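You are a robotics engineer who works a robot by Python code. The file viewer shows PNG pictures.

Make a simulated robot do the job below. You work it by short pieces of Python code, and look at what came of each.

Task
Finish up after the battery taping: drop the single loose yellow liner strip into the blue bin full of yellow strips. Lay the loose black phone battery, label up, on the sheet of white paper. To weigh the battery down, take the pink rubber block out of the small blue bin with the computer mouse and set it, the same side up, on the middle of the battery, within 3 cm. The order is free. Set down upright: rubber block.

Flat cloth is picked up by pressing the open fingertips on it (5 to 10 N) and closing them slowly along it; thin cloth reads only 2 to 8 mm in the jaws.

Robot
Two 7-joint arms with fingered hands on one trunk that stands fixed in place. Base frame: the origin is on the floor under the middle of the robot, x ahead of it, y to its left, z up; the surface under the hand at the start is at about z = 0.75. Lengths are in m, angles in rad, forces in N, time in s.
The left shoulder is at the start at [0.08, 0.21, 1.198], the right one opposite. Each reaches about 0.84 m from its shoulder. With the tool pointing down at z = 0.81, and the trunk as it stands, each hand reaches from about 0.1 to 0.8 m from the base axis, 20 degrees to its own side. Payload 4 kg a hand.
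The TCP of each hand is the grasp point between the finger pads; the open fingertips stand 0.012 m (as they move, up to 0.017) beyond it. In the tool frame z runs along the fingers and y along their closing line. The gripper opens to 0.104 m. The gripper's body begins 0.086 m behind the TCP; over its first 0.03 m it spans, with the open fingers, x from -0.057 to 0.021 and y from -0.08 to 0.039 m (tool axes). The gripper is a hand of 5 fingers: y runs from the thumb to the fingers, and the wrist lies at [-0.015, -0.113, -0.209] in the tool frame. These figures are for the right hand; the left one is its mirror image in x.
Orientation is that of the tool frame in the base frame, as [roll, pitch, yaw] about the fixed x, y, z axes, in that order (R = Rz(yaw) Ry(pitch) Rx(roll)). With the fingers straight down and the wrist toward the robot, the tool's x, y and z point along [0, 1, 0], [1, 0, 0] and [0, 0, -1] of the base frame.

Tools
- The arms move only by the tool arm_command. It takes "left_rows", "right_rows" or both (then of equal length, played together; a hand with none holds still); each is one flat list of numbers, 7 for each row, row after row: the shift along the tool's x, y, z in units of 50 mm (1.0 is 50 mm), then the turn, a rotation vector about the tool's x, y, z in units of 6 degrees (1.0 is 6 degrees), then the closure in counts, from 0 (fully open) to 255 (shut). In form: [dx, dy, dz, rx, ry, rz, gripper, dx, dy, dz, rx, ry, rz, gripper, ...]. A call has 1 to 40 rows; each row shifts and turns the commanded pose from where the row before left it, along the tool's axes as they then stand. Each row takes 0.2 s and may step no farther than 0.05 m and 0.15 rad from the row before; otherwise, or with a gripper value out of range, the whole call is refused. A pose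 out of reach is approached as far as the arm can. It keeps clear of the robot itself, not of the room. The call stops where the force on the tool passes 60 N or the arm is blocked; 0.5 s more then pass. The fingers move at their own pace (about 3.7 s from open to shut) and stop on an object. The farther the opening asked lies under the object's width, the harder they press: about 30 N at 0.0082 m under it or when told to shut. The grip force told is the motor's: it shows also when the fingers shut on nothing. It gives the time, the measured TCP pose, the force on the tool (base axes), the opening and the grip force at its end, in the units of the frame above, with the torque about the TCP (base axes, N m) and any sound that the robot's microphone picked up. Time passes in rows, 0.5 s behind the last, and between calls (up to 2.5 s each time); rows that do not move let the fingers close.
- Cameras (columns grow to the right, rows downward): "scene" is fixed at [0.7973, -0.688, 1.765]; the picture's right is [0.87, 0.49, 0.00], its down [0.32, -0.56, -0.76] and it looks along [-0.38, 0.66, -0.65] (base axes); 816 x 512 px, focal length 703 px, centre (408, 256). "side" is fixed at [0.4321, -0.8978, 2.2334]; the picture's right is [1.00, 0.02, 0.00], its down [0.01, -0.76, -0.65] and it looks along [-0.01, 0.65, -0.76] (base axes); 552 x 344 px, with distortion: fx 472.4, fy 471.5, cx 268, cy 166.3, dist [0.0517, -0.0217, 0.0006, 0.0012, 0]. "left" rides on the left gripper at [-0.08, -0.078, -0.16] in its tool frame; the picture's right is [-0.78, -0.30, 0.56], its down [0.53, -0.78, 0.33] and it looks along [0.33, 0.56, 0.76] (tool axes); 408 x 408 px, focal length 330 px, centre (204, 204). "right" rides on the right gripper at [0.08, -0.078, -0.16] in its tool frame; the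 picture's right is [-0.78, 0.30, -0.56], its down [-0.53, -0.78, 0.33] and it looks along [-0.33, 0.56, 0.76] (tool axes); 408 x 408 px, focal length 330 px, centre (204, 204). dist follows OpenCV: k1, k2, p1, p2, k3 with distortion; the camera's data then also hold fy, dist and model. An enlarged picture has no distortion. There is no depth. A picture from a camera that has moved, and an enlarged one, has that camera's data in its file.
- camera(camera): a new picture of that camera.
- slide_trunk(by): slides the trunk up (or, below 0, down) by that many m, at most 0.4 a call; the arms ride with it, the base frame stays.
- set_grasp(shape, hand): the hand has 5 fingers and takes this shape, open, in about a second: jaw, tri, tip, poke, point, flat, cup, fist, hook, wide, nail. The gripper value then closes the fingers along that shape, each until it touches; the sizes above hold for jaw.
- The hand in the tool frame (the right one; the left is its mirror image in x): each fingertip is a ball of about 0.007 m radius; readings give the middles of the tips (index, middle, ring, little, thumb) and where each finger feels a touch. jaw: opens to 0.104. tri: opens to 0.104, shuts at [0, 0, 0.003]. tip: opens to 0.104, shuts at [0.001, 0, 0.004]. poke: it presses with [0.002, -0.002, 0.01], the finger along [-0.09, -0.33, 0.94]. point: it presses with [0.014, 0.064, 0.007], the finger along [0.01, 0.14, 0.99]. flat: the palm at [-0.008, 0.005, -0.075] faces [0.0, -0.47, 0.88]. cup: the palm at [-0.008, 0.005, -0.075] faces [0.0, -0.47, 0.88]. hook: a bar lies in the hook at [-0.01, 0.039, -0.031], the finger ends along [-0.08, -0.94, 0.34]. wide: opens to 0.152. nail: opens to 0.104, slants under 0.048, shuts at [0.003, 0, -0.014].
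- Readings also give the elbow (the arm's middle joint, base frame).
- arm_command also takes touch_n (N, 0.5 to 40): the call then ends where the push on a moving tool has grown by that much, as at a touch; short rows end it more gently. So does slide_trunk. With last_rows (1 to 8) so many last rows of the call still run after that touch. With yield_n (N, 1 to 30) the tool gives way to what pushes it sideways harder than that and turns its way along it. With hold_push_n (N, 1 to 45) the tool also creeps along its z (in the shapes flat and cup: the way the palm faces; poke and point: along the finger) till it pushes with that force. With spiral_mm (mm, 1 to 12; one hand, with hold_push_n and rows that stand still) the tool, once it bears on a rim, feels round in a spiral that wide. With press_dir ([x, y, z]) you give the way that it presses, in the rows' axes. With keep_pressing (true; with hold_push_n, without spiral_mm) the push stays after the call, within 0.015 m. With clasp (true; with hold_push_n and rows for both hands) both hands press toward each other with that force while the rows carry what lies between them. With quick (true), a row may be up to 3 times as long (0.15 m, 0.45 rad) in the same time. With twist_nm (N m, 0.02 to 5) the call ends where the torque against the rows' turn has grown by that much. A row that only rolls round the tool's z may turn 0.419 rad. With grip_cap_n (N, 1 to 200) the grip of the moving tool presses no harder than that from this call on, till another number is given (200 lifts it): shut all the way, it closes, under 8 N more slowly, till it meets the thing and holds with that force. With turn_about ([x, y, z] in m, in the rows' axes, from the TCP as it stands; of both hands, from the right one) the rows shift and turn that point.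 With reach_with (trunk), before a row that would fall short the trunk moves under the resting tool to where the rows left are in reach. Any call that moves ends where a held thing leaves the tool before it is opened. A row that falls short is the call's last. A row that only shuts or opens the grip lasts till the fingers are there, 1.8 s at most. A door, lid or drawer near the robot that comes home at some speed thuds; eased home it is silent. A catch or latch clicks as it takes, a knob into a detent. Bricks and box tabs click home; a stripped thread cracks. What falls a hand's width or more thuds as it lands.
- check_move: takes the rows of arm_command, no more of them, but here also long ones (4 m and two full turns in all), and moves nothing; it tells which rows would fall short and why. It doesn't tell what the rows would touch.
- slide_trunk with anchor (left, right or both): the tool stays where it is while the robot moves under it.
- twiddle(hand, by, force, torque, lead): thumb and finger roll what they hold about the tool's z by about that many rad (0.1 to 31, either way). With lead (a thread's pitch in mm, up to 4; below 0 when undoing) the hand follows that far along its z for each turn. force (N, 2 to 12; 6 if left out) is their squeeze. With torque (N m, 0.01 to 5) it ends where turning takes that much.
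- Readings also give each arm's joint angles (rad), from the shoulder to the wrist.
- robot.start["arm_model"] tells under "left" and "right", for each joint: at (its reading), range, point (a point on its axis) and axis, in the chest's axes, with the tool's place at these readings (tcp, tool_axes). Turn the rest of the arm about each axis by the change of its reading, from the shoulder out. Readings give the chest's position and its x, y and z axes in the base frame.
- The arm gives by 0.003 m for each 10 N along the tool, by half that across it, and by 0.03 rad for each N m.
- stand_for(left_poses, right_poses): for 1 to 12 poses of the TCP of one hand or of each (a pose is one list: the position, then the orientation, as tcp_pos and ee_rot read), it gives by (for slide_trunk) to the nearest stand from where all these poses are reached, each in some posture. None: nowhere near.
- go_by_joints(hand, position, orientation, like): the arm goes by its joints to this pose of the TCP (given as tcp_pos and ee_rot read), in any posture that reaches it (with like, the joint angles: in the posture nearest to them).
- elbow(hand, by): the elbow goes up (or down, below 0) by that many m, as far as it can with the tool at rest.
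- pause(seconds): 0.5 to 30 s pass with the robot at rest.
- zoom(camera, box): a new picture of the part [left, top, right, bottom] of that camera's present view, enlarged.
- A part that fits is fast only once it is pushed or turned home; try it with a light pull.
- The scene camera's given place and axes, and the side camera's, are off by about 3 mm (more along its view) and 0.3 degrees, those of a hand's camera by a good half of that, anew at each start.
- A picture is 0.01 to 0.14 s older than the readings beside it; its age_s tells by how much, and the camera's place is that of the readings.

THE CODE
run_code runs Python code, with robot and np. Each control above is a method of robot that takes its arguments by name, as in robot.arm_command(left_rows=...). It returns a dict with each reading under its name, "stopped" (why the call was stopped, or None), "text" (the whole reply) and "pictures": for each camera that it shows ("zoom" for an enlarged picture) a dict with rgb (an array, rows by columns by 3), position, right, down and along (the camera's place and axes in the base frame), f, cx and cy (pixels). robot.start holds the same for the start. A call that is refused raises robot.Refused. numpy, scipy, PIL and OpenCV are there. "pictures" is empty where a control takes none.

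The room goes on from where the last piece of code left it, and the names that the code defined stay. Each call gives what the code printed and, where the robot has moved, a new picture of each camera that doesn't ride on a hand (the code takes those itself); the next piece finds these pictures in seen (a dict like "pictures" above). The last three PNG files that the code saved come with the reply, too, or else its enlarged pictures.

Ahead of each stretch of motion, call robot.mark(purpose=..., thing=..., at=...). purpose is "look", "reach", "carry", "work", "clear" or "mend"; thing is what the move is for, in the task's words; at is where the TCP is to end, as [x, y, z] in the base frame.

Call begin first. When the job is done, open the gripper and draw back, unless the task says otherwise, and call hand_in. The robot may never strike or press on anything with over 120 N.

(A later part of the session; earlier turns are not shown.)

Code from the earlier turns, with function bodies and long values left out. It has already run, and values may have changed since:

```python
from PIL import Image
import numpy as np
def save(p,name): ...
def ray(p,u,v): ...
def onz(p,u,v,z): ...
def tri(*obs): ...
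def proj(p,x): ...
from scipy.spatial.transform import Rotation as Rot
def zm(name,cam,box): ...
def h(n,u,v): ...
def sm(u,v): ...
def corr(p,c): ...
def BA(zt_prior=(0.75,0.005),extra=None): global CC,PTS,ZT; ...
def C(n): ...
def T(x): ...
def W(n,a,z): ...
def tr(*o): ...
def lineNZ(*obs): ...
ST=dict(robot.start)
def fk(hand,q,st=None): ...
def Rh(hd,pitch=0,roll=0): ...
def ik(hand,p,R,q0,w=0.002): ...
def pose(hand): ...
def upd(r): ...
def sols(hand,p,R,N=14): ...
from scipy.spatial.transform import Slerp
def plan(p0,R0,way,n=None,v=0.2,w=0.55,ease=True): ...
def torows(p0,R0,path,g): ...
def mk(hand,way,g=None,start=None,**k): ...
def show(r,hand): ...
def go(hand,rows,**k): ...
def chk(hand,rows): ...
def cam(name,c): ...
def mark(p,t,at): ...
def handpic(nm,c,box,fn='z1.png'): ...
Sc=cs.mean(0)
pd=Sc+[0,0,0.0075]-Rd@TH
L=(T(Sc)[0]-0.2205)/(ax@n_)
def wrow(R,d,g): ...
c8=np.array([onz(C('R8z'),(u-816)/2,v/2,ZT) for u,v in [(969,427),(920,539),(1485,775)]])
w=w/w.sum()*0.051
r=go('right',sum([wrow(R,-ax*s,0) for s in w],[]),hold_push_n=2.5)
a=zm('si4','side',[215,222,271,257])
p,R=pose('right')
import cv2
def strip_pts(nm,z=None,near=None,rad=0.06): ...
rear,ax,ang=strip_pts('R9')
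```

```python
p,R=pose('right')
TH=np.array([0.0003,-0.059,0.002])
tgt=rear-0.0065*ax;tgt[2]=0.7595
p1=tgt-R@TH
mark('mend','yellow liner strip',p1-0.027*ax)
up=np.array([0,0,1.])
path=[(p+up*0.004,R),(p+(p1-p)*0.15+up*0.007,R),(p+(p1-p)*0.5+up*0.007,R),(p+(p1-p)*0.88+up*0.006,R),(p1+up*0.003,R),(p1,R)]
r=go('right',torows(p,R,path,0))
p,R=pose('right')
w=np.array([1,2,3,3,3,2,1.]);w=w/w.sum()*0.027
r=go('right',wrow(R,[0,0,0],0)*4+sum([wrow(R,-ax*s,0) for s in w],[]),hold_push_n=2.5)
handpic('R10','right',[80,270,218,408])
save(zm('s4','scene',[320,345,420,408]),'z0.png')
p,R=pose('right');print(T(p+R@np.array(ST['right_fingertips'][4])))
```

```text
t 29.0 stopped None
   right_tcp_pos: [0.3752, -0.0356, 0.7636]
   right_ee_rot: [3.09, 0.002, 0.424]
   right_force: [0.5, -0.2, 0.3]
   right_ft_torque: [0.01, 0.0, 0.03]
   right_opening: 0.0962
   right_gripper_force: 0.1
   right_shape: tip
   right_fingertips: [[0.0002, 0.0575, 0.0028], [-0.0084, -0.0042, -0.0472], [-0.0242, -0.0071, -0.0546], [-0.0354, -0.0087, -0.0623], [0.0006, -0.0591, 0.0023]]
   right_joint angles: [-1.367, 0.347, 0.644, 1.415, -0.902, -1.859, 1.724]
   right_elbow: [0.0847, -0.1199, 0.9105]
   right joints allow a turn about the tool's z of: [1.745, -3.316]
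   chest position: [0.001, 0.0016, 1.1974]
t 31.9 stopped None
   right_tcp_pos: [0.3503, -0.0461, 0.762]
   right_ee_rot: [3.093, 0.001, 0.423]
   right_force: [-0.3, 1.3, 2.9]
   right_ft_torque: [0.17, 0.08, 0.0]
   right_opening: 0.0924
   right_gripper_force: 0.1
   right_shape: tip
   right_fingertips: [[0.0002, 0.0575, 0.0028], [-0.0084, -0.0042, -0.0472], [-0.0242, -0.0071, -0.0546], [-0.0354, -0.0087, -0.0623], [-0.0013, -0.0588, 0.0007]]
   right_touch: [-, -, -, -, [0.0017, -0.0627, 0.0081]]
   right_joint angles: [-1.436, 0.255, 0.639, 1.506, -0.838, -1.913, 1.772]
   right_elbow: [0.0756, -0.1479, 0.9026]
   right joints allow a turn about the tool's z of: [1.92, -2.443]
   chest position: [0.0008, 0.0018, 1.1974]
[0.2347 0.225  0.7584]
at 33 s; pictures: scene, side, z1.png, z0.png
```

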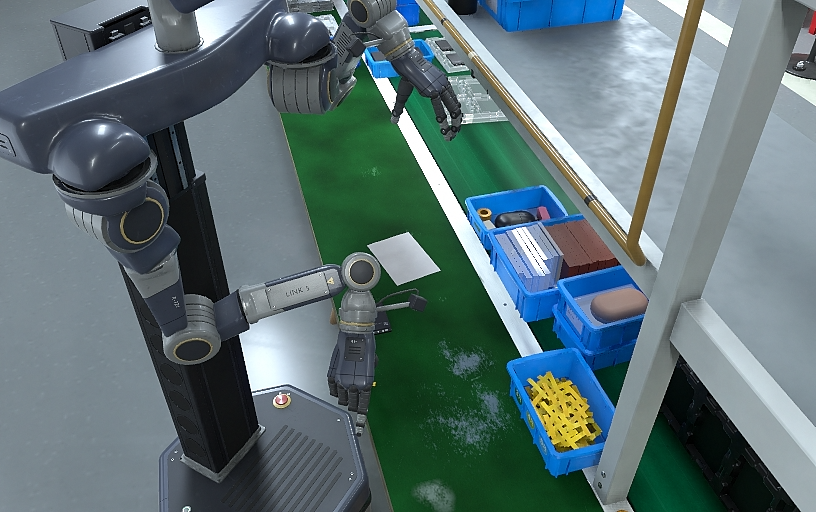

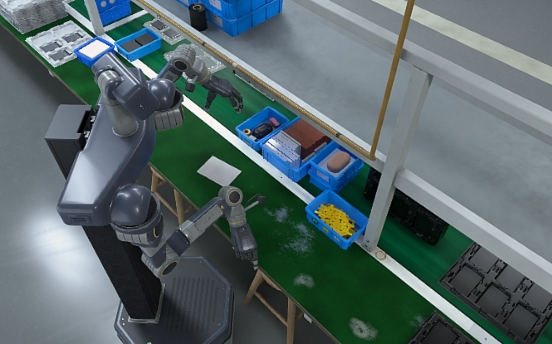

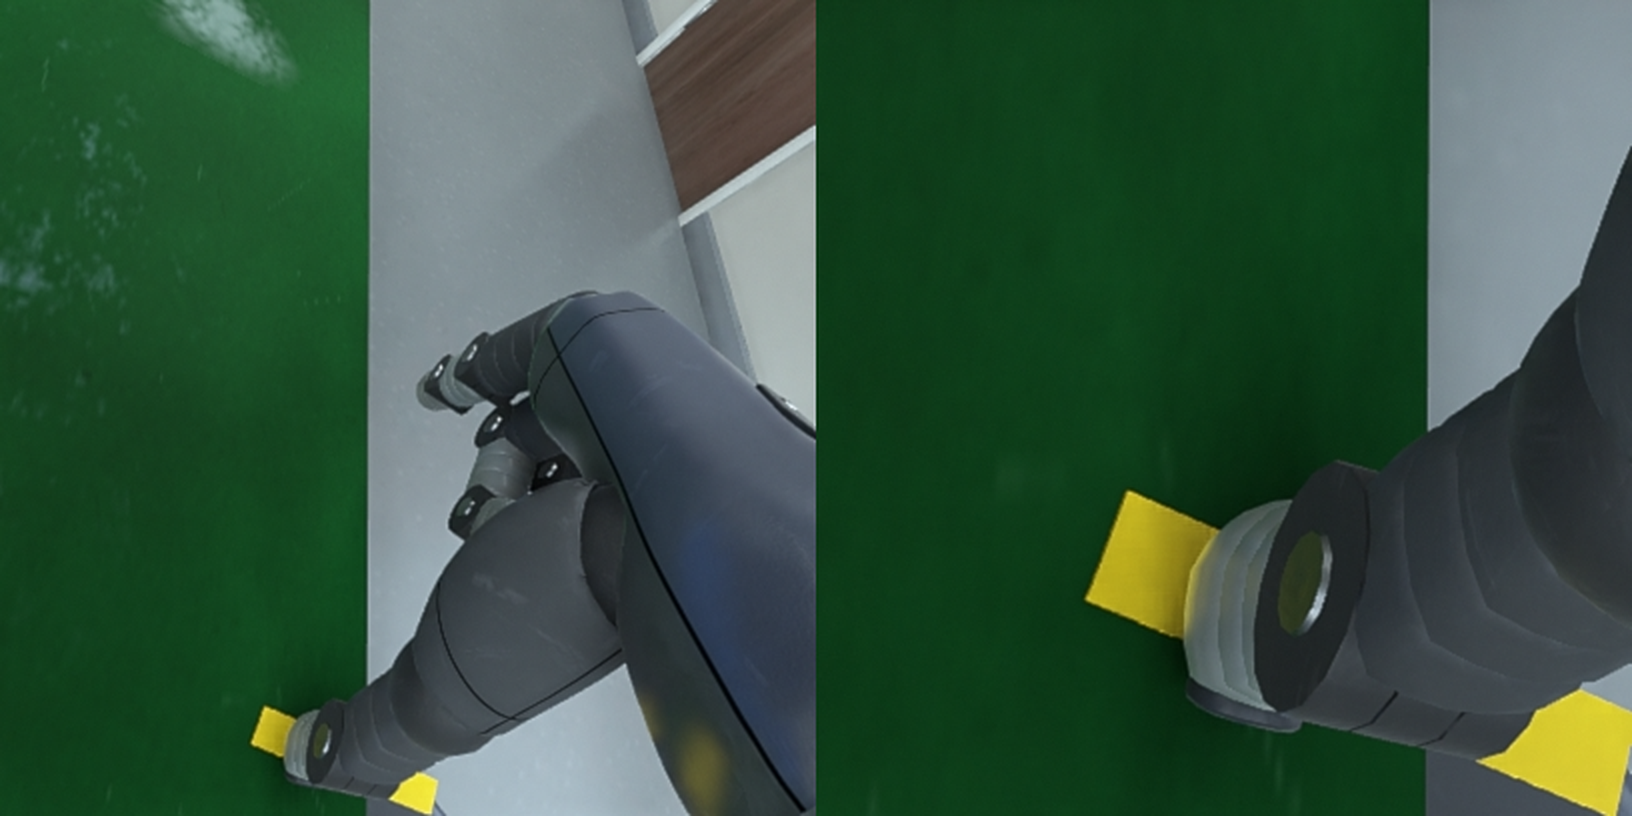

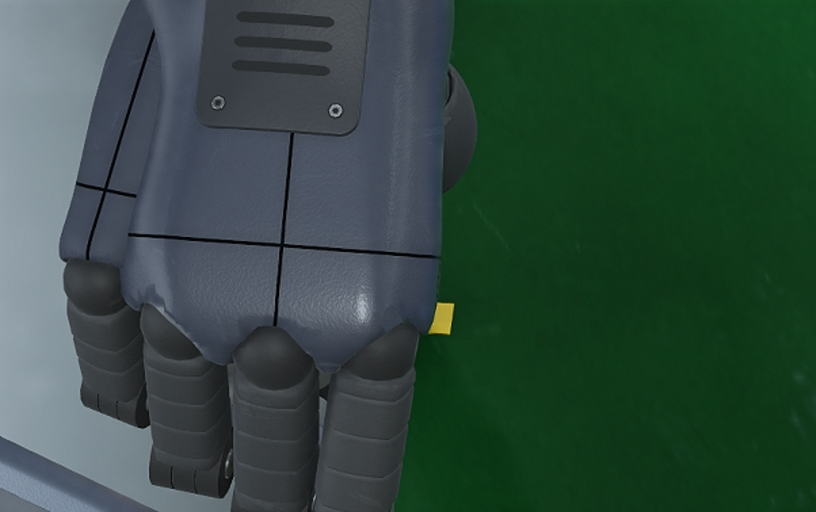

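```python
Sc=W(0.22,0.22,0.75)
rear,ax,ang=strip_pts('R10')
c10=np.array([onz(C('R10'),u/2,v/2,ZT) for u,v in [(265.5,705.5),(251,743),(431,816),(438,780)]]);print([T(c) for c in c10])
print('edge',T(onz(C('R10z'),(1429-816)/2,0,0.75)),T(onz(C('R10z'),(1425-816)/2,407,0.75)))
print('scene rear',[T(onz(C('s4'),*a,ZT)) for a in [(454,303),(452,334)]])
```

```text
R10 len 55.9 wid 8.9 ang 25.1 rear [0.3362 0.0117 0.7506] mid [0.2197 0.2199 0.7506]
[array([0.2444, 0.2337, 0.7506]), array([0.2475, 0.2255, 0.7506]), array([0.1948, 0.2065, 0.7506]), array([0.192 , 0.2148, 0.7506])]
edge [0.2147 0.2794 0.75  ] [0.2148 0.2085 0.75  ]
scene rear [array([0.2468, 0.227 , 0.7506]), array([0.2443, 0.2355, 0.7506])]
at 33 s; pictures: none, as the robot has not moved
```

```python
mid=c10.mean(0);pin=mid-0.0195*ax;pin[2]=0.7512
PC=np.array([0.001,0,0.004])
p,R=pose('right');Rp=Rh(ang-90,pitch=60)
c0=p+R@PC+up*0.009
path=[(p+up*0.003,R),(p+up*0.008,R)]
n=12;u=(np.arange(n)+.5)/n;vel=np.minimum(1,np.minimum(u,1-u)/0.2);ss=np.cumsum(vel)/vel.sum()
sl=Slerp([0,1],Rot.from_matrix([R,Rp]))
for s in np.clip(ss,0,1):
    Q=sl(s).as_matrix();c=c0+(pin-c0)*s;c[2]=pin[2]+(c0[2]-pin[2])*(1-s*s)
    path.append((c-Q@PC,Q))
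rows=torows(p,R,path,[0,0]+[195]*n)
chk('right',rows)
mark('reach','yellow liner strip',path[-1][0])
r=go('right',rows)
handpic('R11','right',[130,190,270,330])
save(zm('s5','scene',[320,345,420,408]),'z0.png')
a=zm('si5','side',[215,222,271,257]);Image.fromarray(a['rgb']).resize((1104,694),Image.LANCZOS).save('z2.png')
p,R=pose('right');print([T(p+R@np.array(ST['right_fingertips'][i])) for i in (0,4)],T(pin))
```

```text
14 every row is in reach
right fingertips at the last pose, as now bent (base frame): [[0.305, -0.037, 0.7], [0.303, -0.052, 0.778], [0.289, -0.064, 0.785], [0.282, -0.073, 0.79], [0.282, 0.014, 0.798]]
t 38.7 stopped None
   right_tcp_pos: [0.2935, -0.0134, 0.7513]
   right_ee_rot: [-2.097, 0.0, 0.432]
   right_force: [0.6, -0.2, 0.6]
   right_ft_torque: [0.03, -0.02, -0.01]
   right_opening: 0.0251
   right_gripper_force: 0.1
   right_shape: tip
   right_fingertips: [[-0.0004, 0.0188, 0.0038], [-0.0083, -0.0029, -0.0465], [-0.0242, -0.0071, -0.0546], [-0.0366, -0.0094, -0.0625], [-0.0002, -0.0204, 0.0027]]
   right_joint angles: [-1.253, -0.073, 0.902, 1.735, 0.459, -1.707, 1.548]
   right_elbow: [0.0517, -0.2373, 0.8988]
   right joints allow a turn about the tool's z of: [0.349, -2.443]
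   chest position: [0.001, 0.0011, 1.1974]
[array([0.1956, 0.2226, 0.7331]), array([0.2022, 0.2051, 0.7676])] [0.2013 0.2135 0.7512]
at 39 s; pictures: scene, side, z1.png, z0.png, z2.png
```

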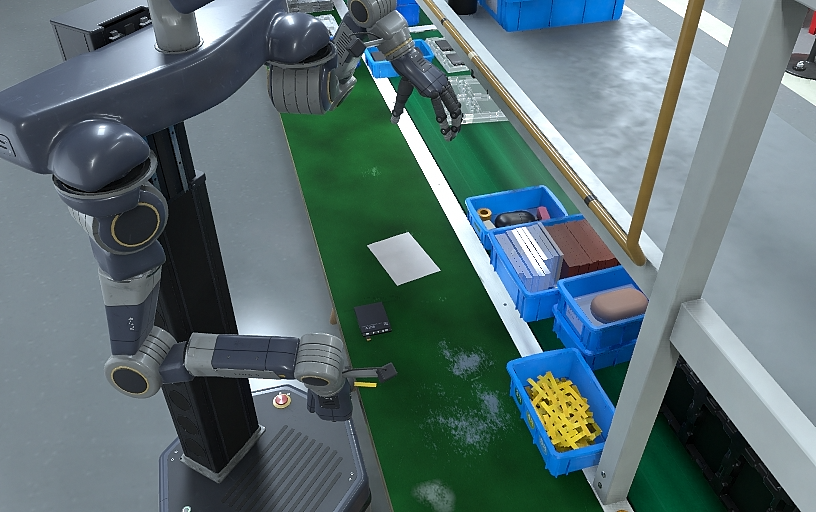

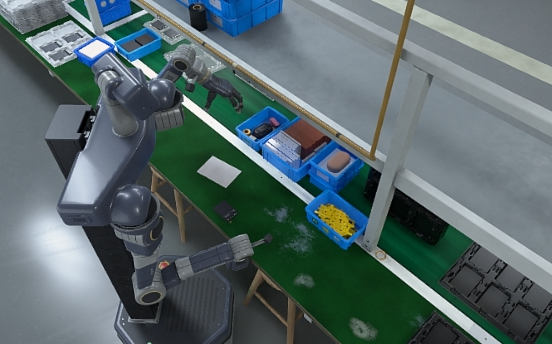

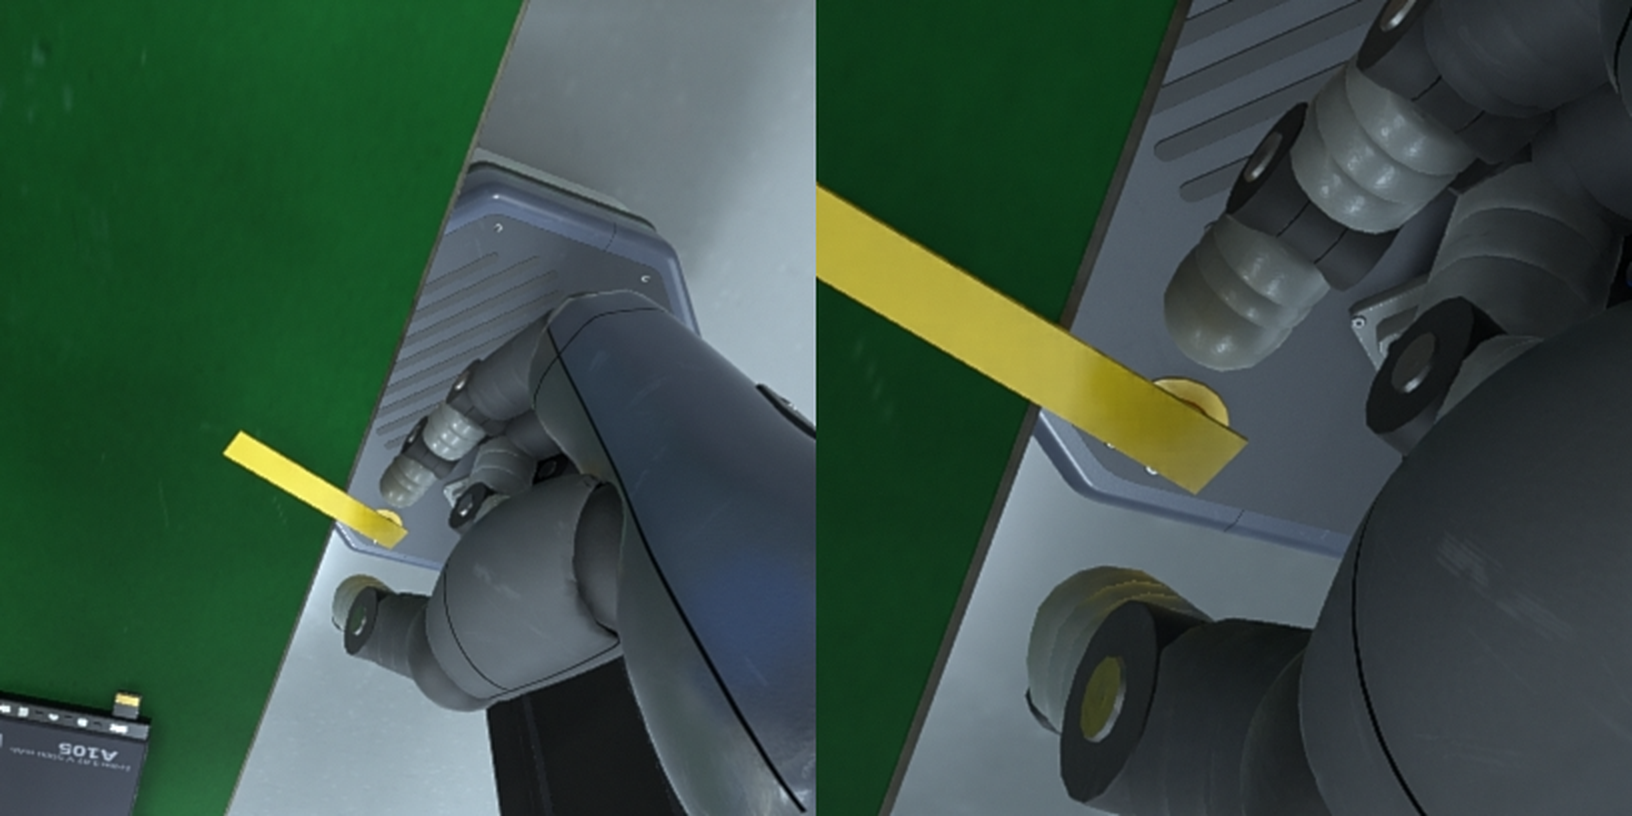

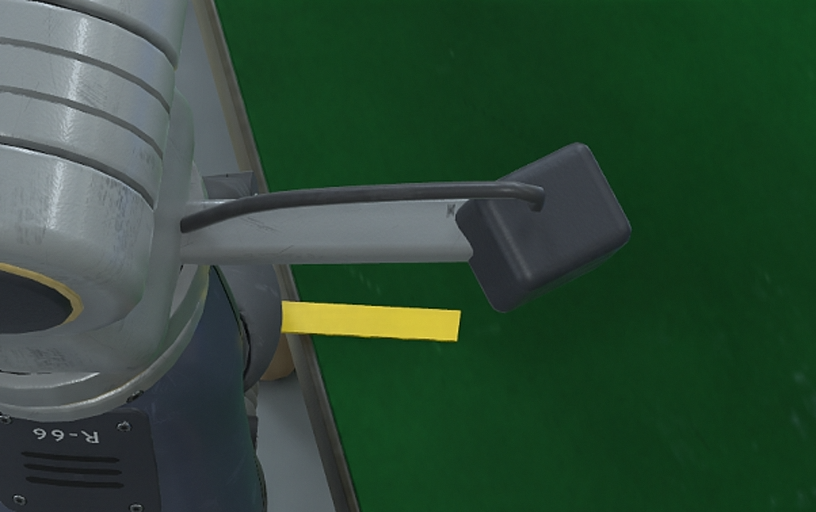

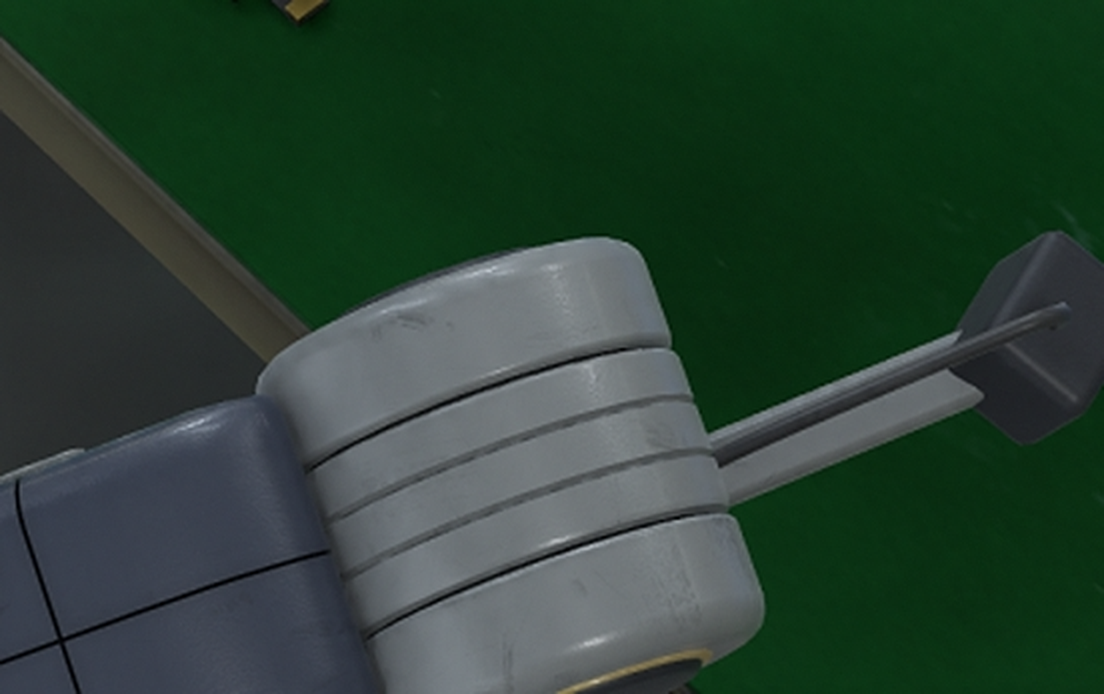

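```python
rear,ax,ang=strip_pts('R11');strip_pts('s5')
p,R=pose('right')
c11=np.array([onz(C('R11'),u/2,v/2,ZT) for u,v in [(240,431),(223,454)]]+[onz(C('R11z'),(u-816)/2,v/2,ZT) for u,v in [(1196,495),(1248,440)]])
print((c11-p)@R)
print('edge',T(onz(C('R11z'),(1175-816)/2,0,0.75)),T(onz(C('R11z'),(880-816)/2,407,0.75)))
print('rear',tr(('s5',461,310),h('R11',223,454)),tr(('s5',458,341),h('R11',240,431)))
```

```text
R11 len 56.1 wid 10.8 ang 28.3 rear [0.338  0.0103 0.7506] mid [0.2195 0.2236 0.7506]
s5 len 40.5 wid 8.9 ang 25.5 rear [0.3395 0.0089 0.7506] mid [0.22   0.2244 0.7506]
[[ 0.0504  0.0019 -0.0018]
 [ 0.0501 -0.0026  0.006 ]
 [-0.0063 -0.0022  0.0052]
 [-0.0058  0.0023 -0.0024]]
edge [0.2134 0.2626 0.75  ] [0.2133 0.1526 0.75  ]
rear (array([0.3371, 0.013 , 0.751 ]), array([0.2476, 0.2291, 0.751 ]), [0.0005, 0.0005]) (array([0.3407, 0.0056, 0.75  ]), array([0.2449, 0.2369, 0.75  ]), [0.0005, 0.0005])
at 39 s; pictures: none, as the robot has not moved
```

```python
r=go('right',[0.05,0,-0.02,0,0,0,205]+[0,0,0,0,0,0,255]*4,grip_cap_n=4)
handpic('R12','right',[130,190,270,330])
save(zm('s5','scene',[320,345,420,408]),'z0.png')
```

```text
t 40.8 stopped None
   right_tcp_pos: [0.2964, -0.0126, 0.7509]
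   right_ee_rot: [-2.099, -0.001, 0.432]
   right_force: [0.2, 0.3, 0.4]
   right_mean force: [-0.11, 0.07, -0.11]
   right_ft_torque: [0.06, -0.02, -0.01]
   right_opening: 0.0003
   right_gripper_force: 4.0
   right_shape: tip
   right_fingertips: [[0.002, 0.0021, 0.0047], [-0.0078, -0.0042, -0.0532], [-0.0249, -0.0068, -0.0614], [-0.036, -0.0075, -0.066], [-0.0002, -0.009, 0.0026]]
   right_touch: [[0.0014, -0.0018, 0.0034], -, -, -, [0.0002, -0.0033, 0.0036]]
   right_joint angles: [-1.248, -0.056, 0.911, 1.726, 0.443, -1.716, 1.534]
   right_elbow: [0.0559, -0.2323, 0.8989]
   right joints allow a turn about the tool's z of: [0.349, -2.443]
   chest position: [0.001, 0.0011, 1.1974]
at 41 s; pictures: scene, side, z1.png, z0.png
```

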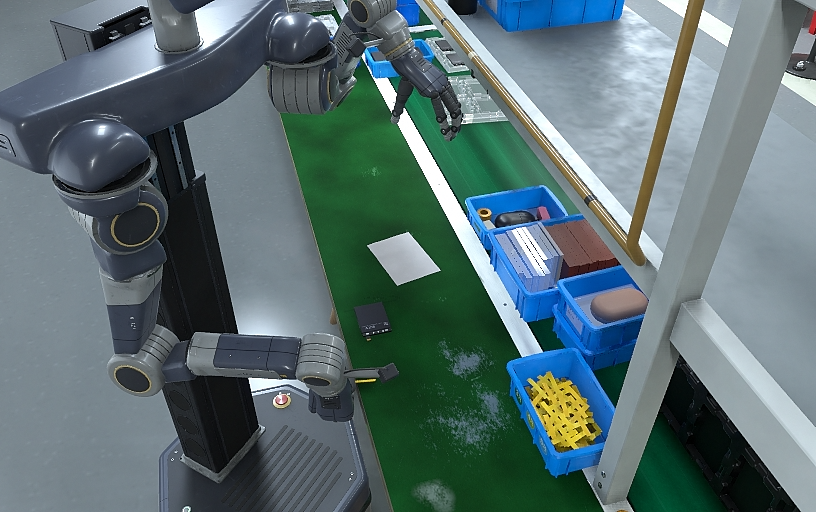

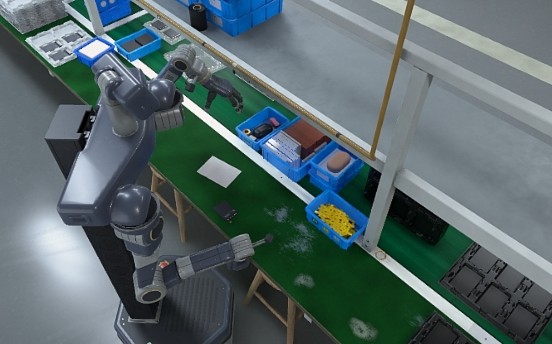

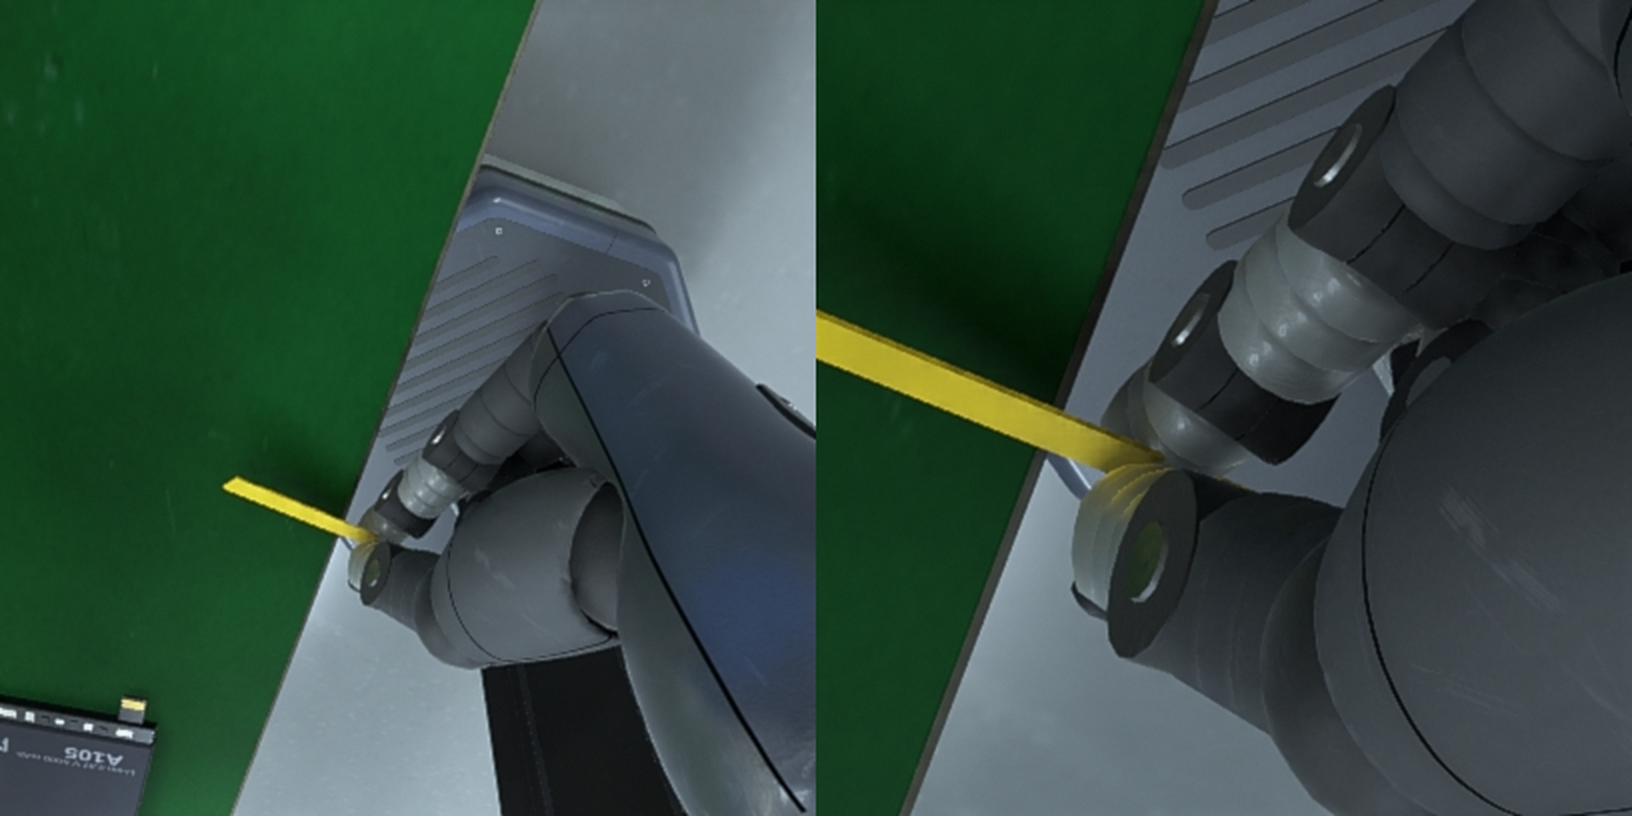

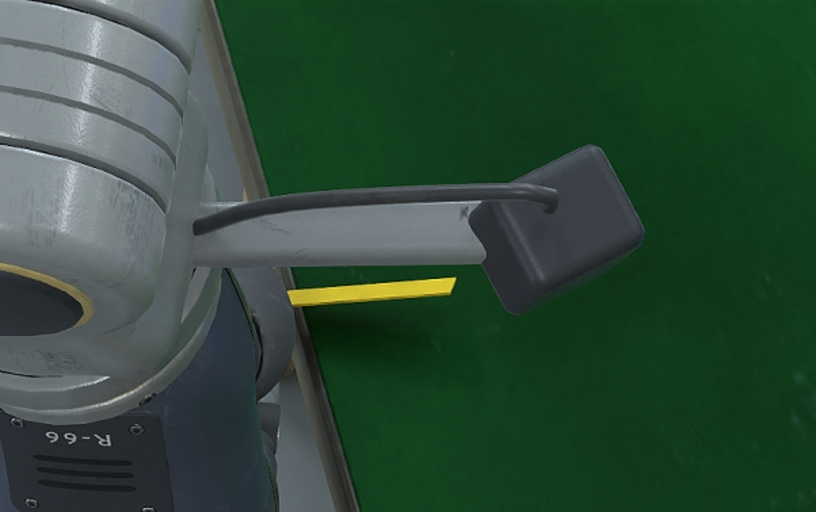

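```python
p,R=pose('right')
Ry=Rh(5,pitch=8)
py=W(0.532,0.392,0.818)-Ry@np.array([0.02,0,0])
sl=Slerp([0,1],Rot.from_matrix([R,Ry]))
way=[(p+up*0.045,sl(0.08).as_matrix()),(p+(py-p)*[.2,.2,0]+up*0.085,sl(0.3).as_matrix()),(p+(py-p)*[.6,.6,0]+up*0.108,sl(0.68).as_matrix()),(p+(py-p)*[.9,.9,0]+up*0.10,sl(0.92).as_matrix()),(py,Ry)]
rows=mk('right',way,g=255)
t=robot.check_move(right_rows=rows)['text'];print(len(rows)//7,t)
if t.startswith('every'):
    mark('carry','yellow liner strip',py)
    r=go('right',rows)
    handpic('R13','right',[90,190,250,350])
    save(zm('s6','scene',[490,345,650,480]),'z0.png')
```

```text
18 every row is in reach
right fingertips at the last pose, as now bent (base frame): [[0.655, 0.083, 0.815], [0.658, 0.073, 0.872], [0.658, 0.056, 0.88], [0.659, 0.045, 0.885], [0.645, 0.08, 0.817]]
t 44.8 stopped None
   right_tcp_pos: [0.6554, 0.0813, 0.8191]
   right_ee_rot: [-3.004, 0.0, 1.665]
   right_force: [-0.2, 0.2, 0.2]
   right_ft_torque: [0.01, 0.02, -0.02]
   right_opening: 0.0003
   right_gripper_force: 3.8
   right_shape: tip
   right_fingertips: [[0.0015, 0.0044, 0.0039], [-0.008, -0.0027, -0.0546], [-0.0245, -0.0056, -0.0632], [-0.0371, -0.0057, -0.0676], [0.0003, -0.0069, 0.0033]]
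   right_touch: [[0.0003, 0.0004, 0.0043], -, -, -, [0.001, -0.0006, 0.0043]]
   right_joint angles: [-0.555, 1.11, 0.29, 0.394, -0.457, -1.016, 0.415]
   right_elbow: [0.2982, -0.0659, 1.0491]
   right joints allow a turn about the tool's z of: [0.349, -0.698]
   chest position: [0.0023, 0.0022, 1.1971]
at 45 s; pictures: scene, side, z1.png, z0.png
```

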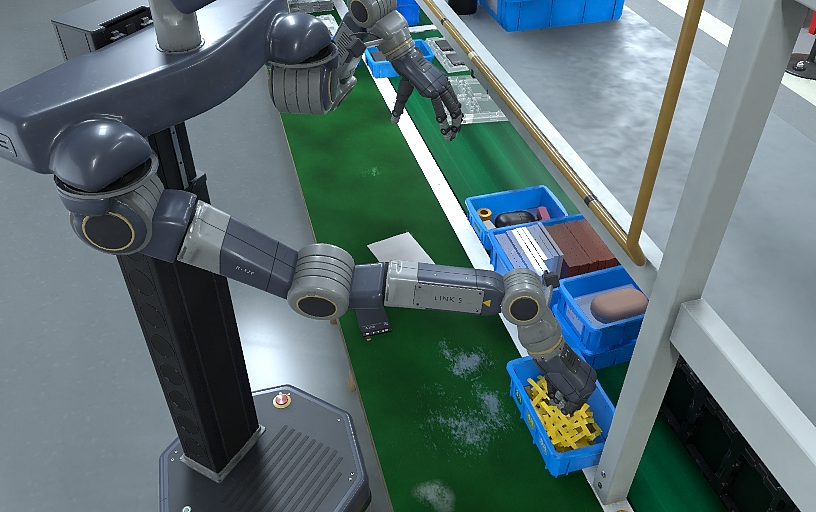

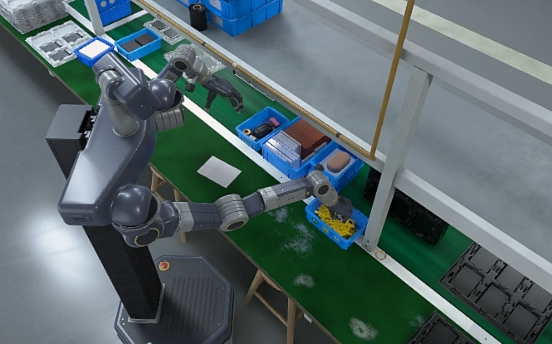

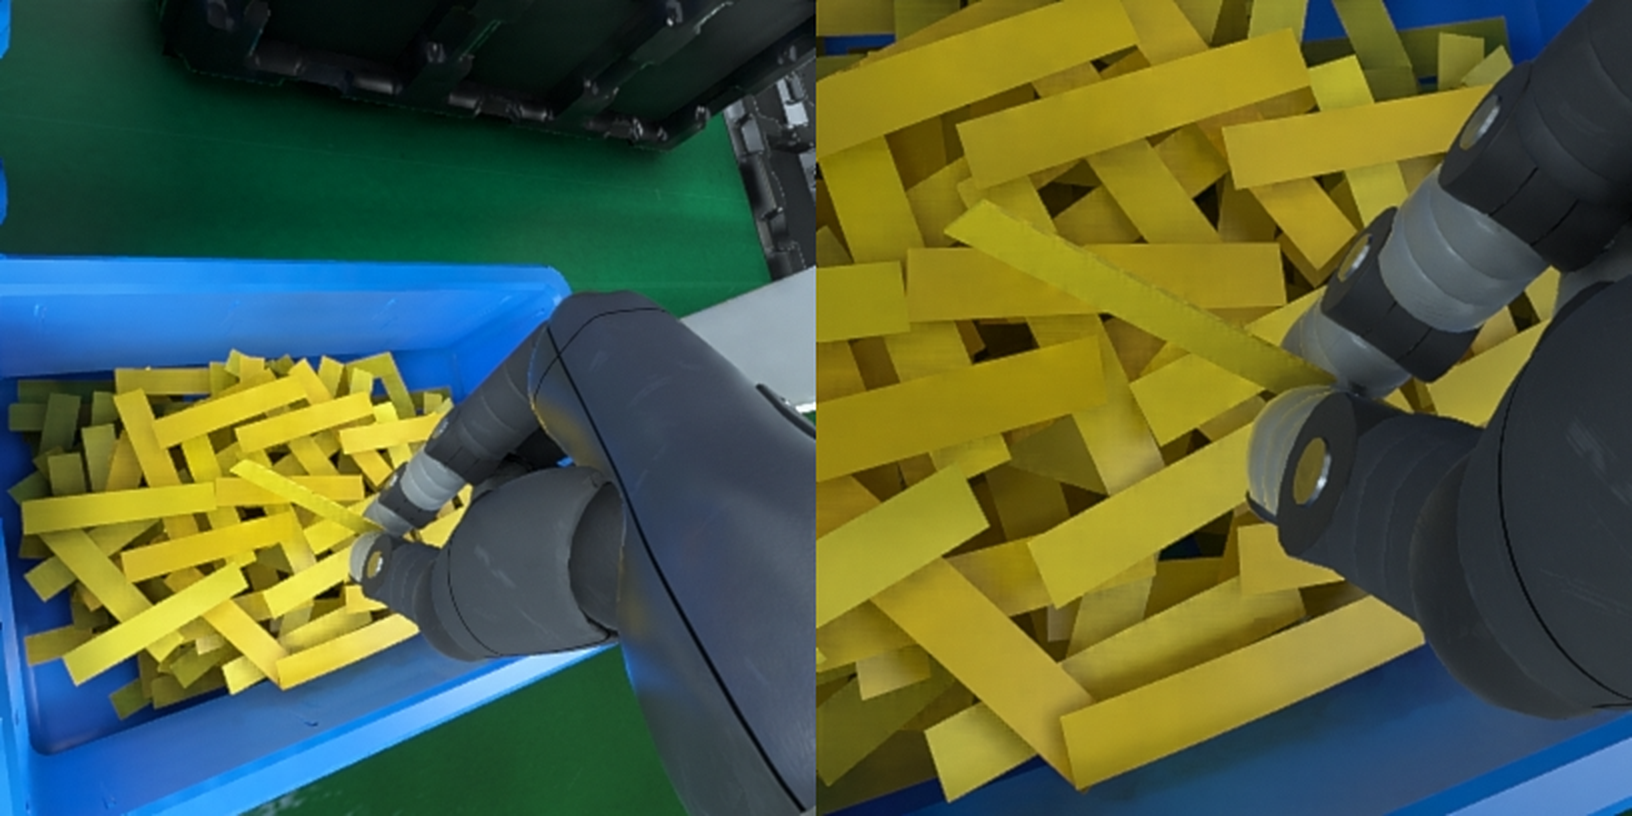

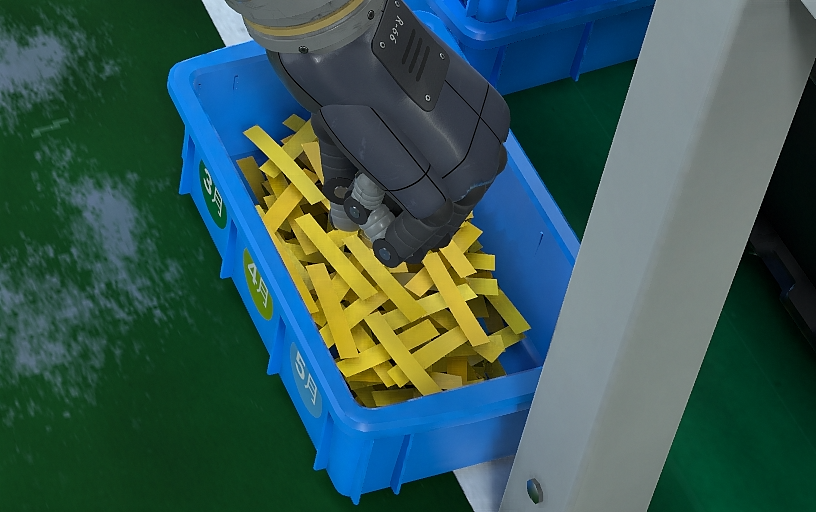

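```python
mark('clear','yellow liner strip',py)
r=go('right',[0,0,0,0,0,0,175])
handpic('R14','right',[60,190,220,350])
save(zm('bat3','scene',[335,295,415,345]),'z0.png')
a=zm('sbat3','side',[200,196,250,227]);Image.fromarray(a['rgb']).resize((1104,694),Image.LANCZOS).save('z2.png')
for a in [(192,125),(479,71),(572,328),(272,391),(578,366),(287,424)]: x=onz(C('bat2'),*a,0.7555);print('bat',x,T(x))
```

```text
t 46.5 stopped None
   right_tcp_pos: [0.6552, 0.0815, 0.819]
   right_ee_rot: [-3.004, -0.002, 1.665]
   right_force: [0.7, 0.4, 0.3]
   right_mean force: [0.07, -0.05, 0.08]
   right_ft_torque: [0.01, 0.0, 0.04]
   right_opening: 0.0334
   right_gripper_force: 0.1
   right_shape: tip
   right_fingertips: [[-0.0003, 0.0239, 0.0042], [-0.009, -0.0046, -0.048], [-0.0244, -0.0073, -0.0558], [-0.0373, -0.0084, -0.0619], [-0.0002, -0.0242, 0.0036]]
   right_joint angles: [-0.557, 1.108, 0.29, 0.398, -0.457, -1.016, 0.415]
   right_elbow: [0.2982, -0.0659, 1.0491]
   right joints allow a turn about the tool's z of: [0.349, -0.698]
   chest position: [0.0023, 0.0023, 1.1971]
bat [0.1966 0.156  0.7555] [0.2493 0.0287 0.7555]
bat [0.2386 0.1974 0.7555] [0.3083 0.0291 0.7555]
bat [0.2912 0.1448 0.7555] [0.3083 0.1036 0.7555]
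bat [0.2495 0.1021 0.7555] [0.2486 0.1042 0.7555]
bat [0.2974 0.1366 0.7555] [0.3069 0.1137 0.7555]
bat [0.2566 0.0962 0.7555] [0.2494 0.1134 0.7555]
at 47 s; pictures: scene, side, z1.png, z0.png, z2.png
```

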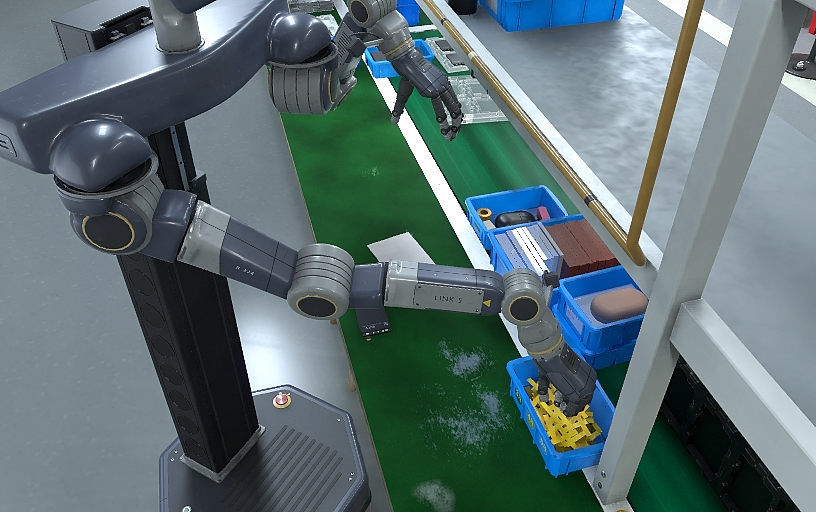

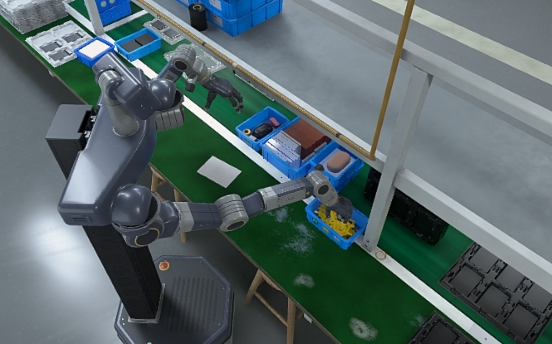

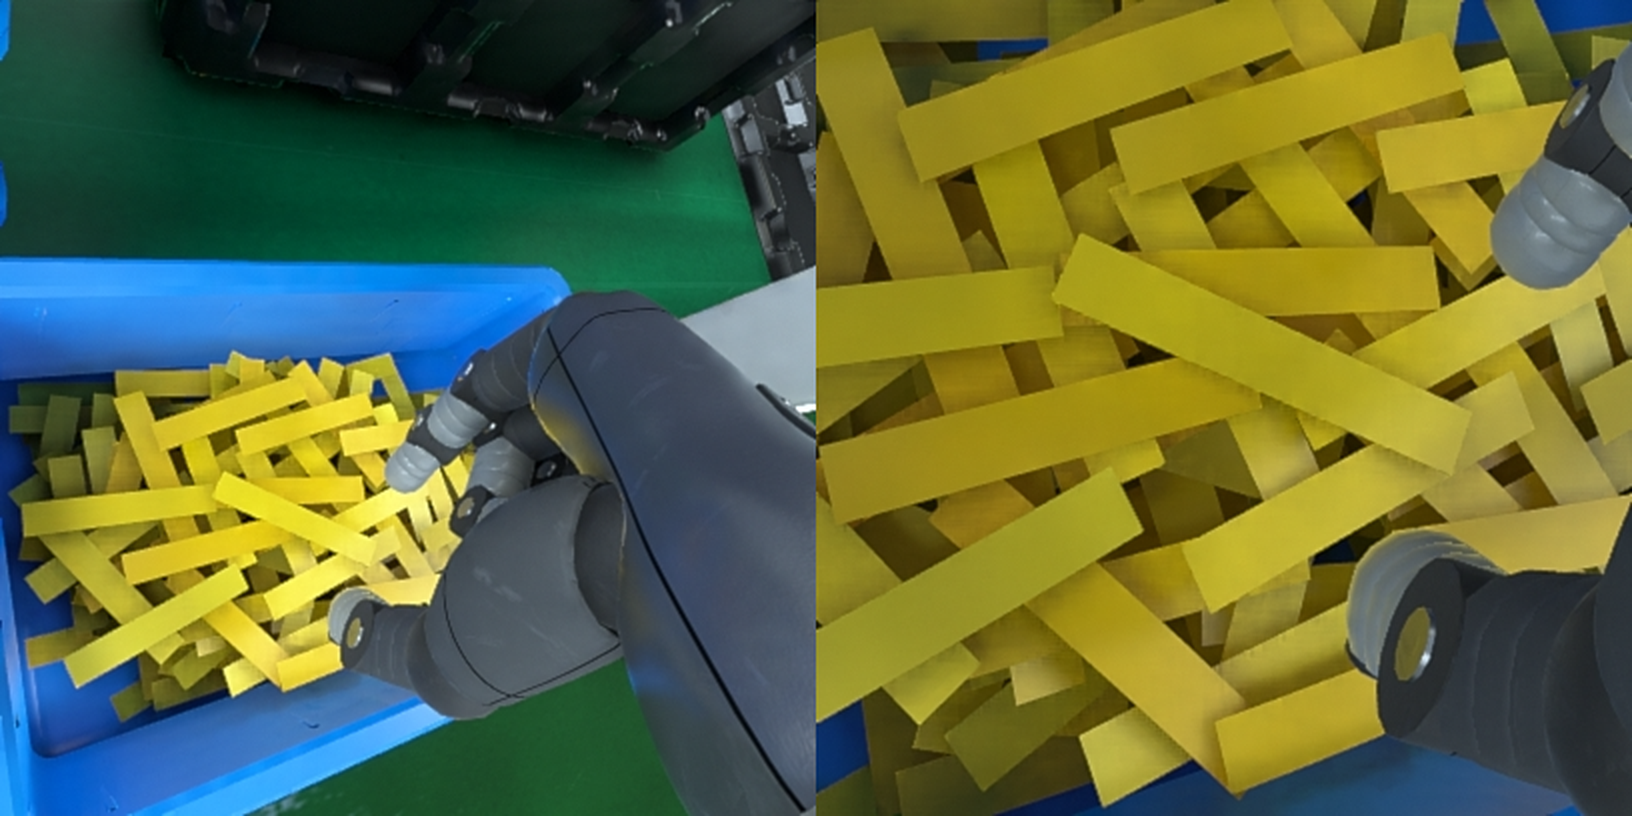

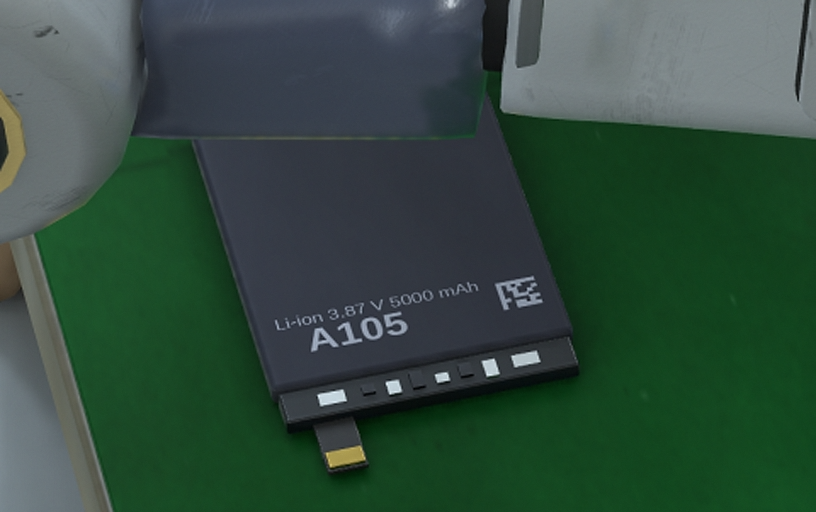

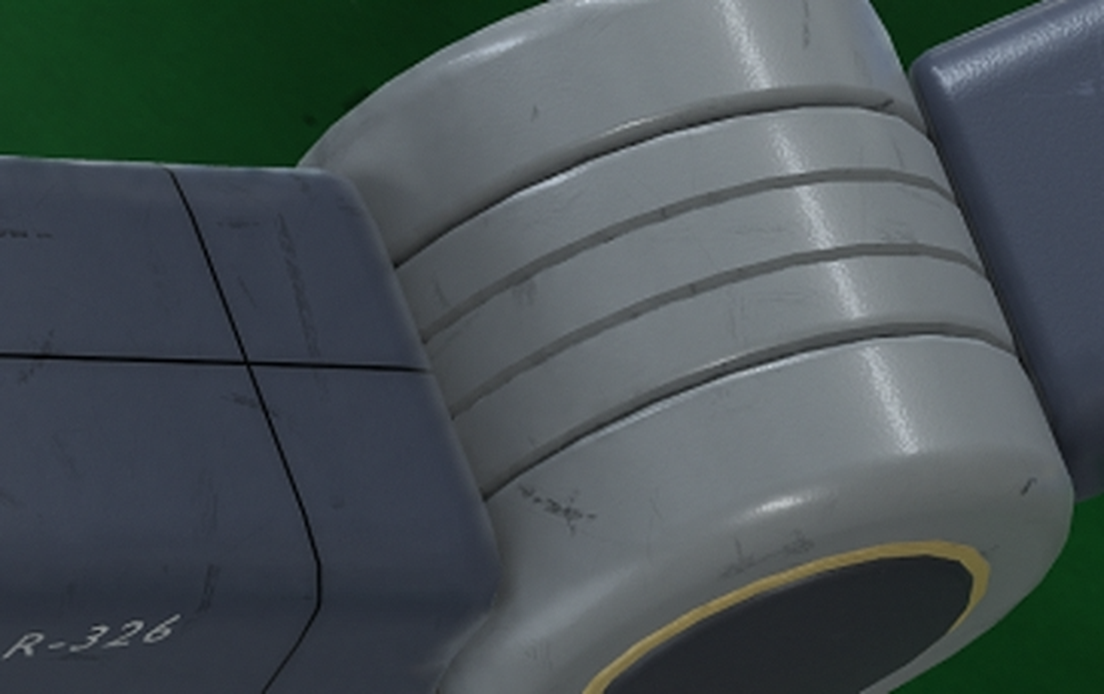

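```python
p,R=pose('right')
Rb=Rh(45,pitch=-0.7);pb=W(0.2786,0.0675,0.785)
sl=Slerp([0,1],Rot.from_matrix([R,Rb]))
def mixz(p,q,s,z): x=p+(q-p)*s;x[2]=z;return x
way=[(mixz(p,pb,0.04,0.85),sl(0.05).as_matrix()),(mixz(p,pb,0.35,0.862),sl(0.35).as_matrix()),(mixz(p,pb,0.8,0.825),sl(0.8).as_matrix()),(pb,Rb)]
rows=mk('right',way,g=[175]*3+[0]*12,n=15)
t=robot.check_move(right_rows=rows)['text'];print(len(rows)//7,t)
if t.startswith('every'):
    mark('reach','black phone battery',pb-[0,0,0.024])
    r=go('right',rows)
    r=upd(robot.set_grasp(shape='tri',hand='right'));show(r,'right')
    handpic('R15','right',[70,170,290,390])
    save(zm('s7','scene',[310,270,440,351]),'z0.png')
    save(zm('s8','scene',[490,345,650,480]),'z2.png')
```

```text
15 every row is in reach
right fingertips at the last pose, as now bent (base frame): [[0.261, 0.166, 0.782], [0.247, 0.14, 0.833], [0.256, 0.126, 0.841], [0.264, 0.117, 0.847], [0.227, 0.132, 0.782]]
t 50.0 stopped None
   right_tcp_pos: [0.2441, 0.1492, 0.7857]
   right_ee_rot: [3.133, 0.0, 2.354]
   right_force: [-0.6, 0.3, -0.1]
   right_ft_torque: [-0.02, -0.01, -0.02]
   right_opening: 0.0973
   right_gripper_force: 0.0
   right_shape: tip
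   right_fingertips: [[-0.0003, 0.0579, 0.0029], [-0.009, -0.0046, -0.048], [-0.0244, -0.0073, -0.0558], [-0.0376, -0.0082, -0.0608], [0.0002, -0.0595, 0.0017]]
   right_joint angles: [-1.281, 0.058, 0.045, 1.773, -0.288, -1.239, 0.461]
   right_elbow: [0.0768, -0.2152, 0.8995]
   right joints allow a turn about the tool's z of: [2.967, -3.84]
   chest position: [0.0003, 0.0012, 1.1974]
t 51.1 stopped None
   right_tcp_pos: [0.2442, 0.1496, 0.7858]
   right_ee_rot: [3.133, -0.001, 2.354]
   right_force: [-0.4, 0.6, 0.4]
   right_ft_torque: [-0.01, -0.01, -0.02]
   right_opening: 0.0951
   right_gripper_force: 0.1
   right_shape: tri
   right_fingertips: [[0.0075, 0.0579, 0.0029], [-0.0089, 0.0533, 0.0045], [-0.0244, -0.0073, -0.0558], [-0.0376, -0.0082, -0.0608], [0.0, -0.0602, 0.001]]
   right_joint angles: [-1.279, 0.058, 0.045, 1.775, -0.286, -1.239, 0.459]
   right_elbow: [0.0789, -0.2137, 0.8994]
   chest position: [0.0002, 0.0012, 1.1974]
at 53 s; pictures: scene, side, z1.png, z0.png, z2.png
```

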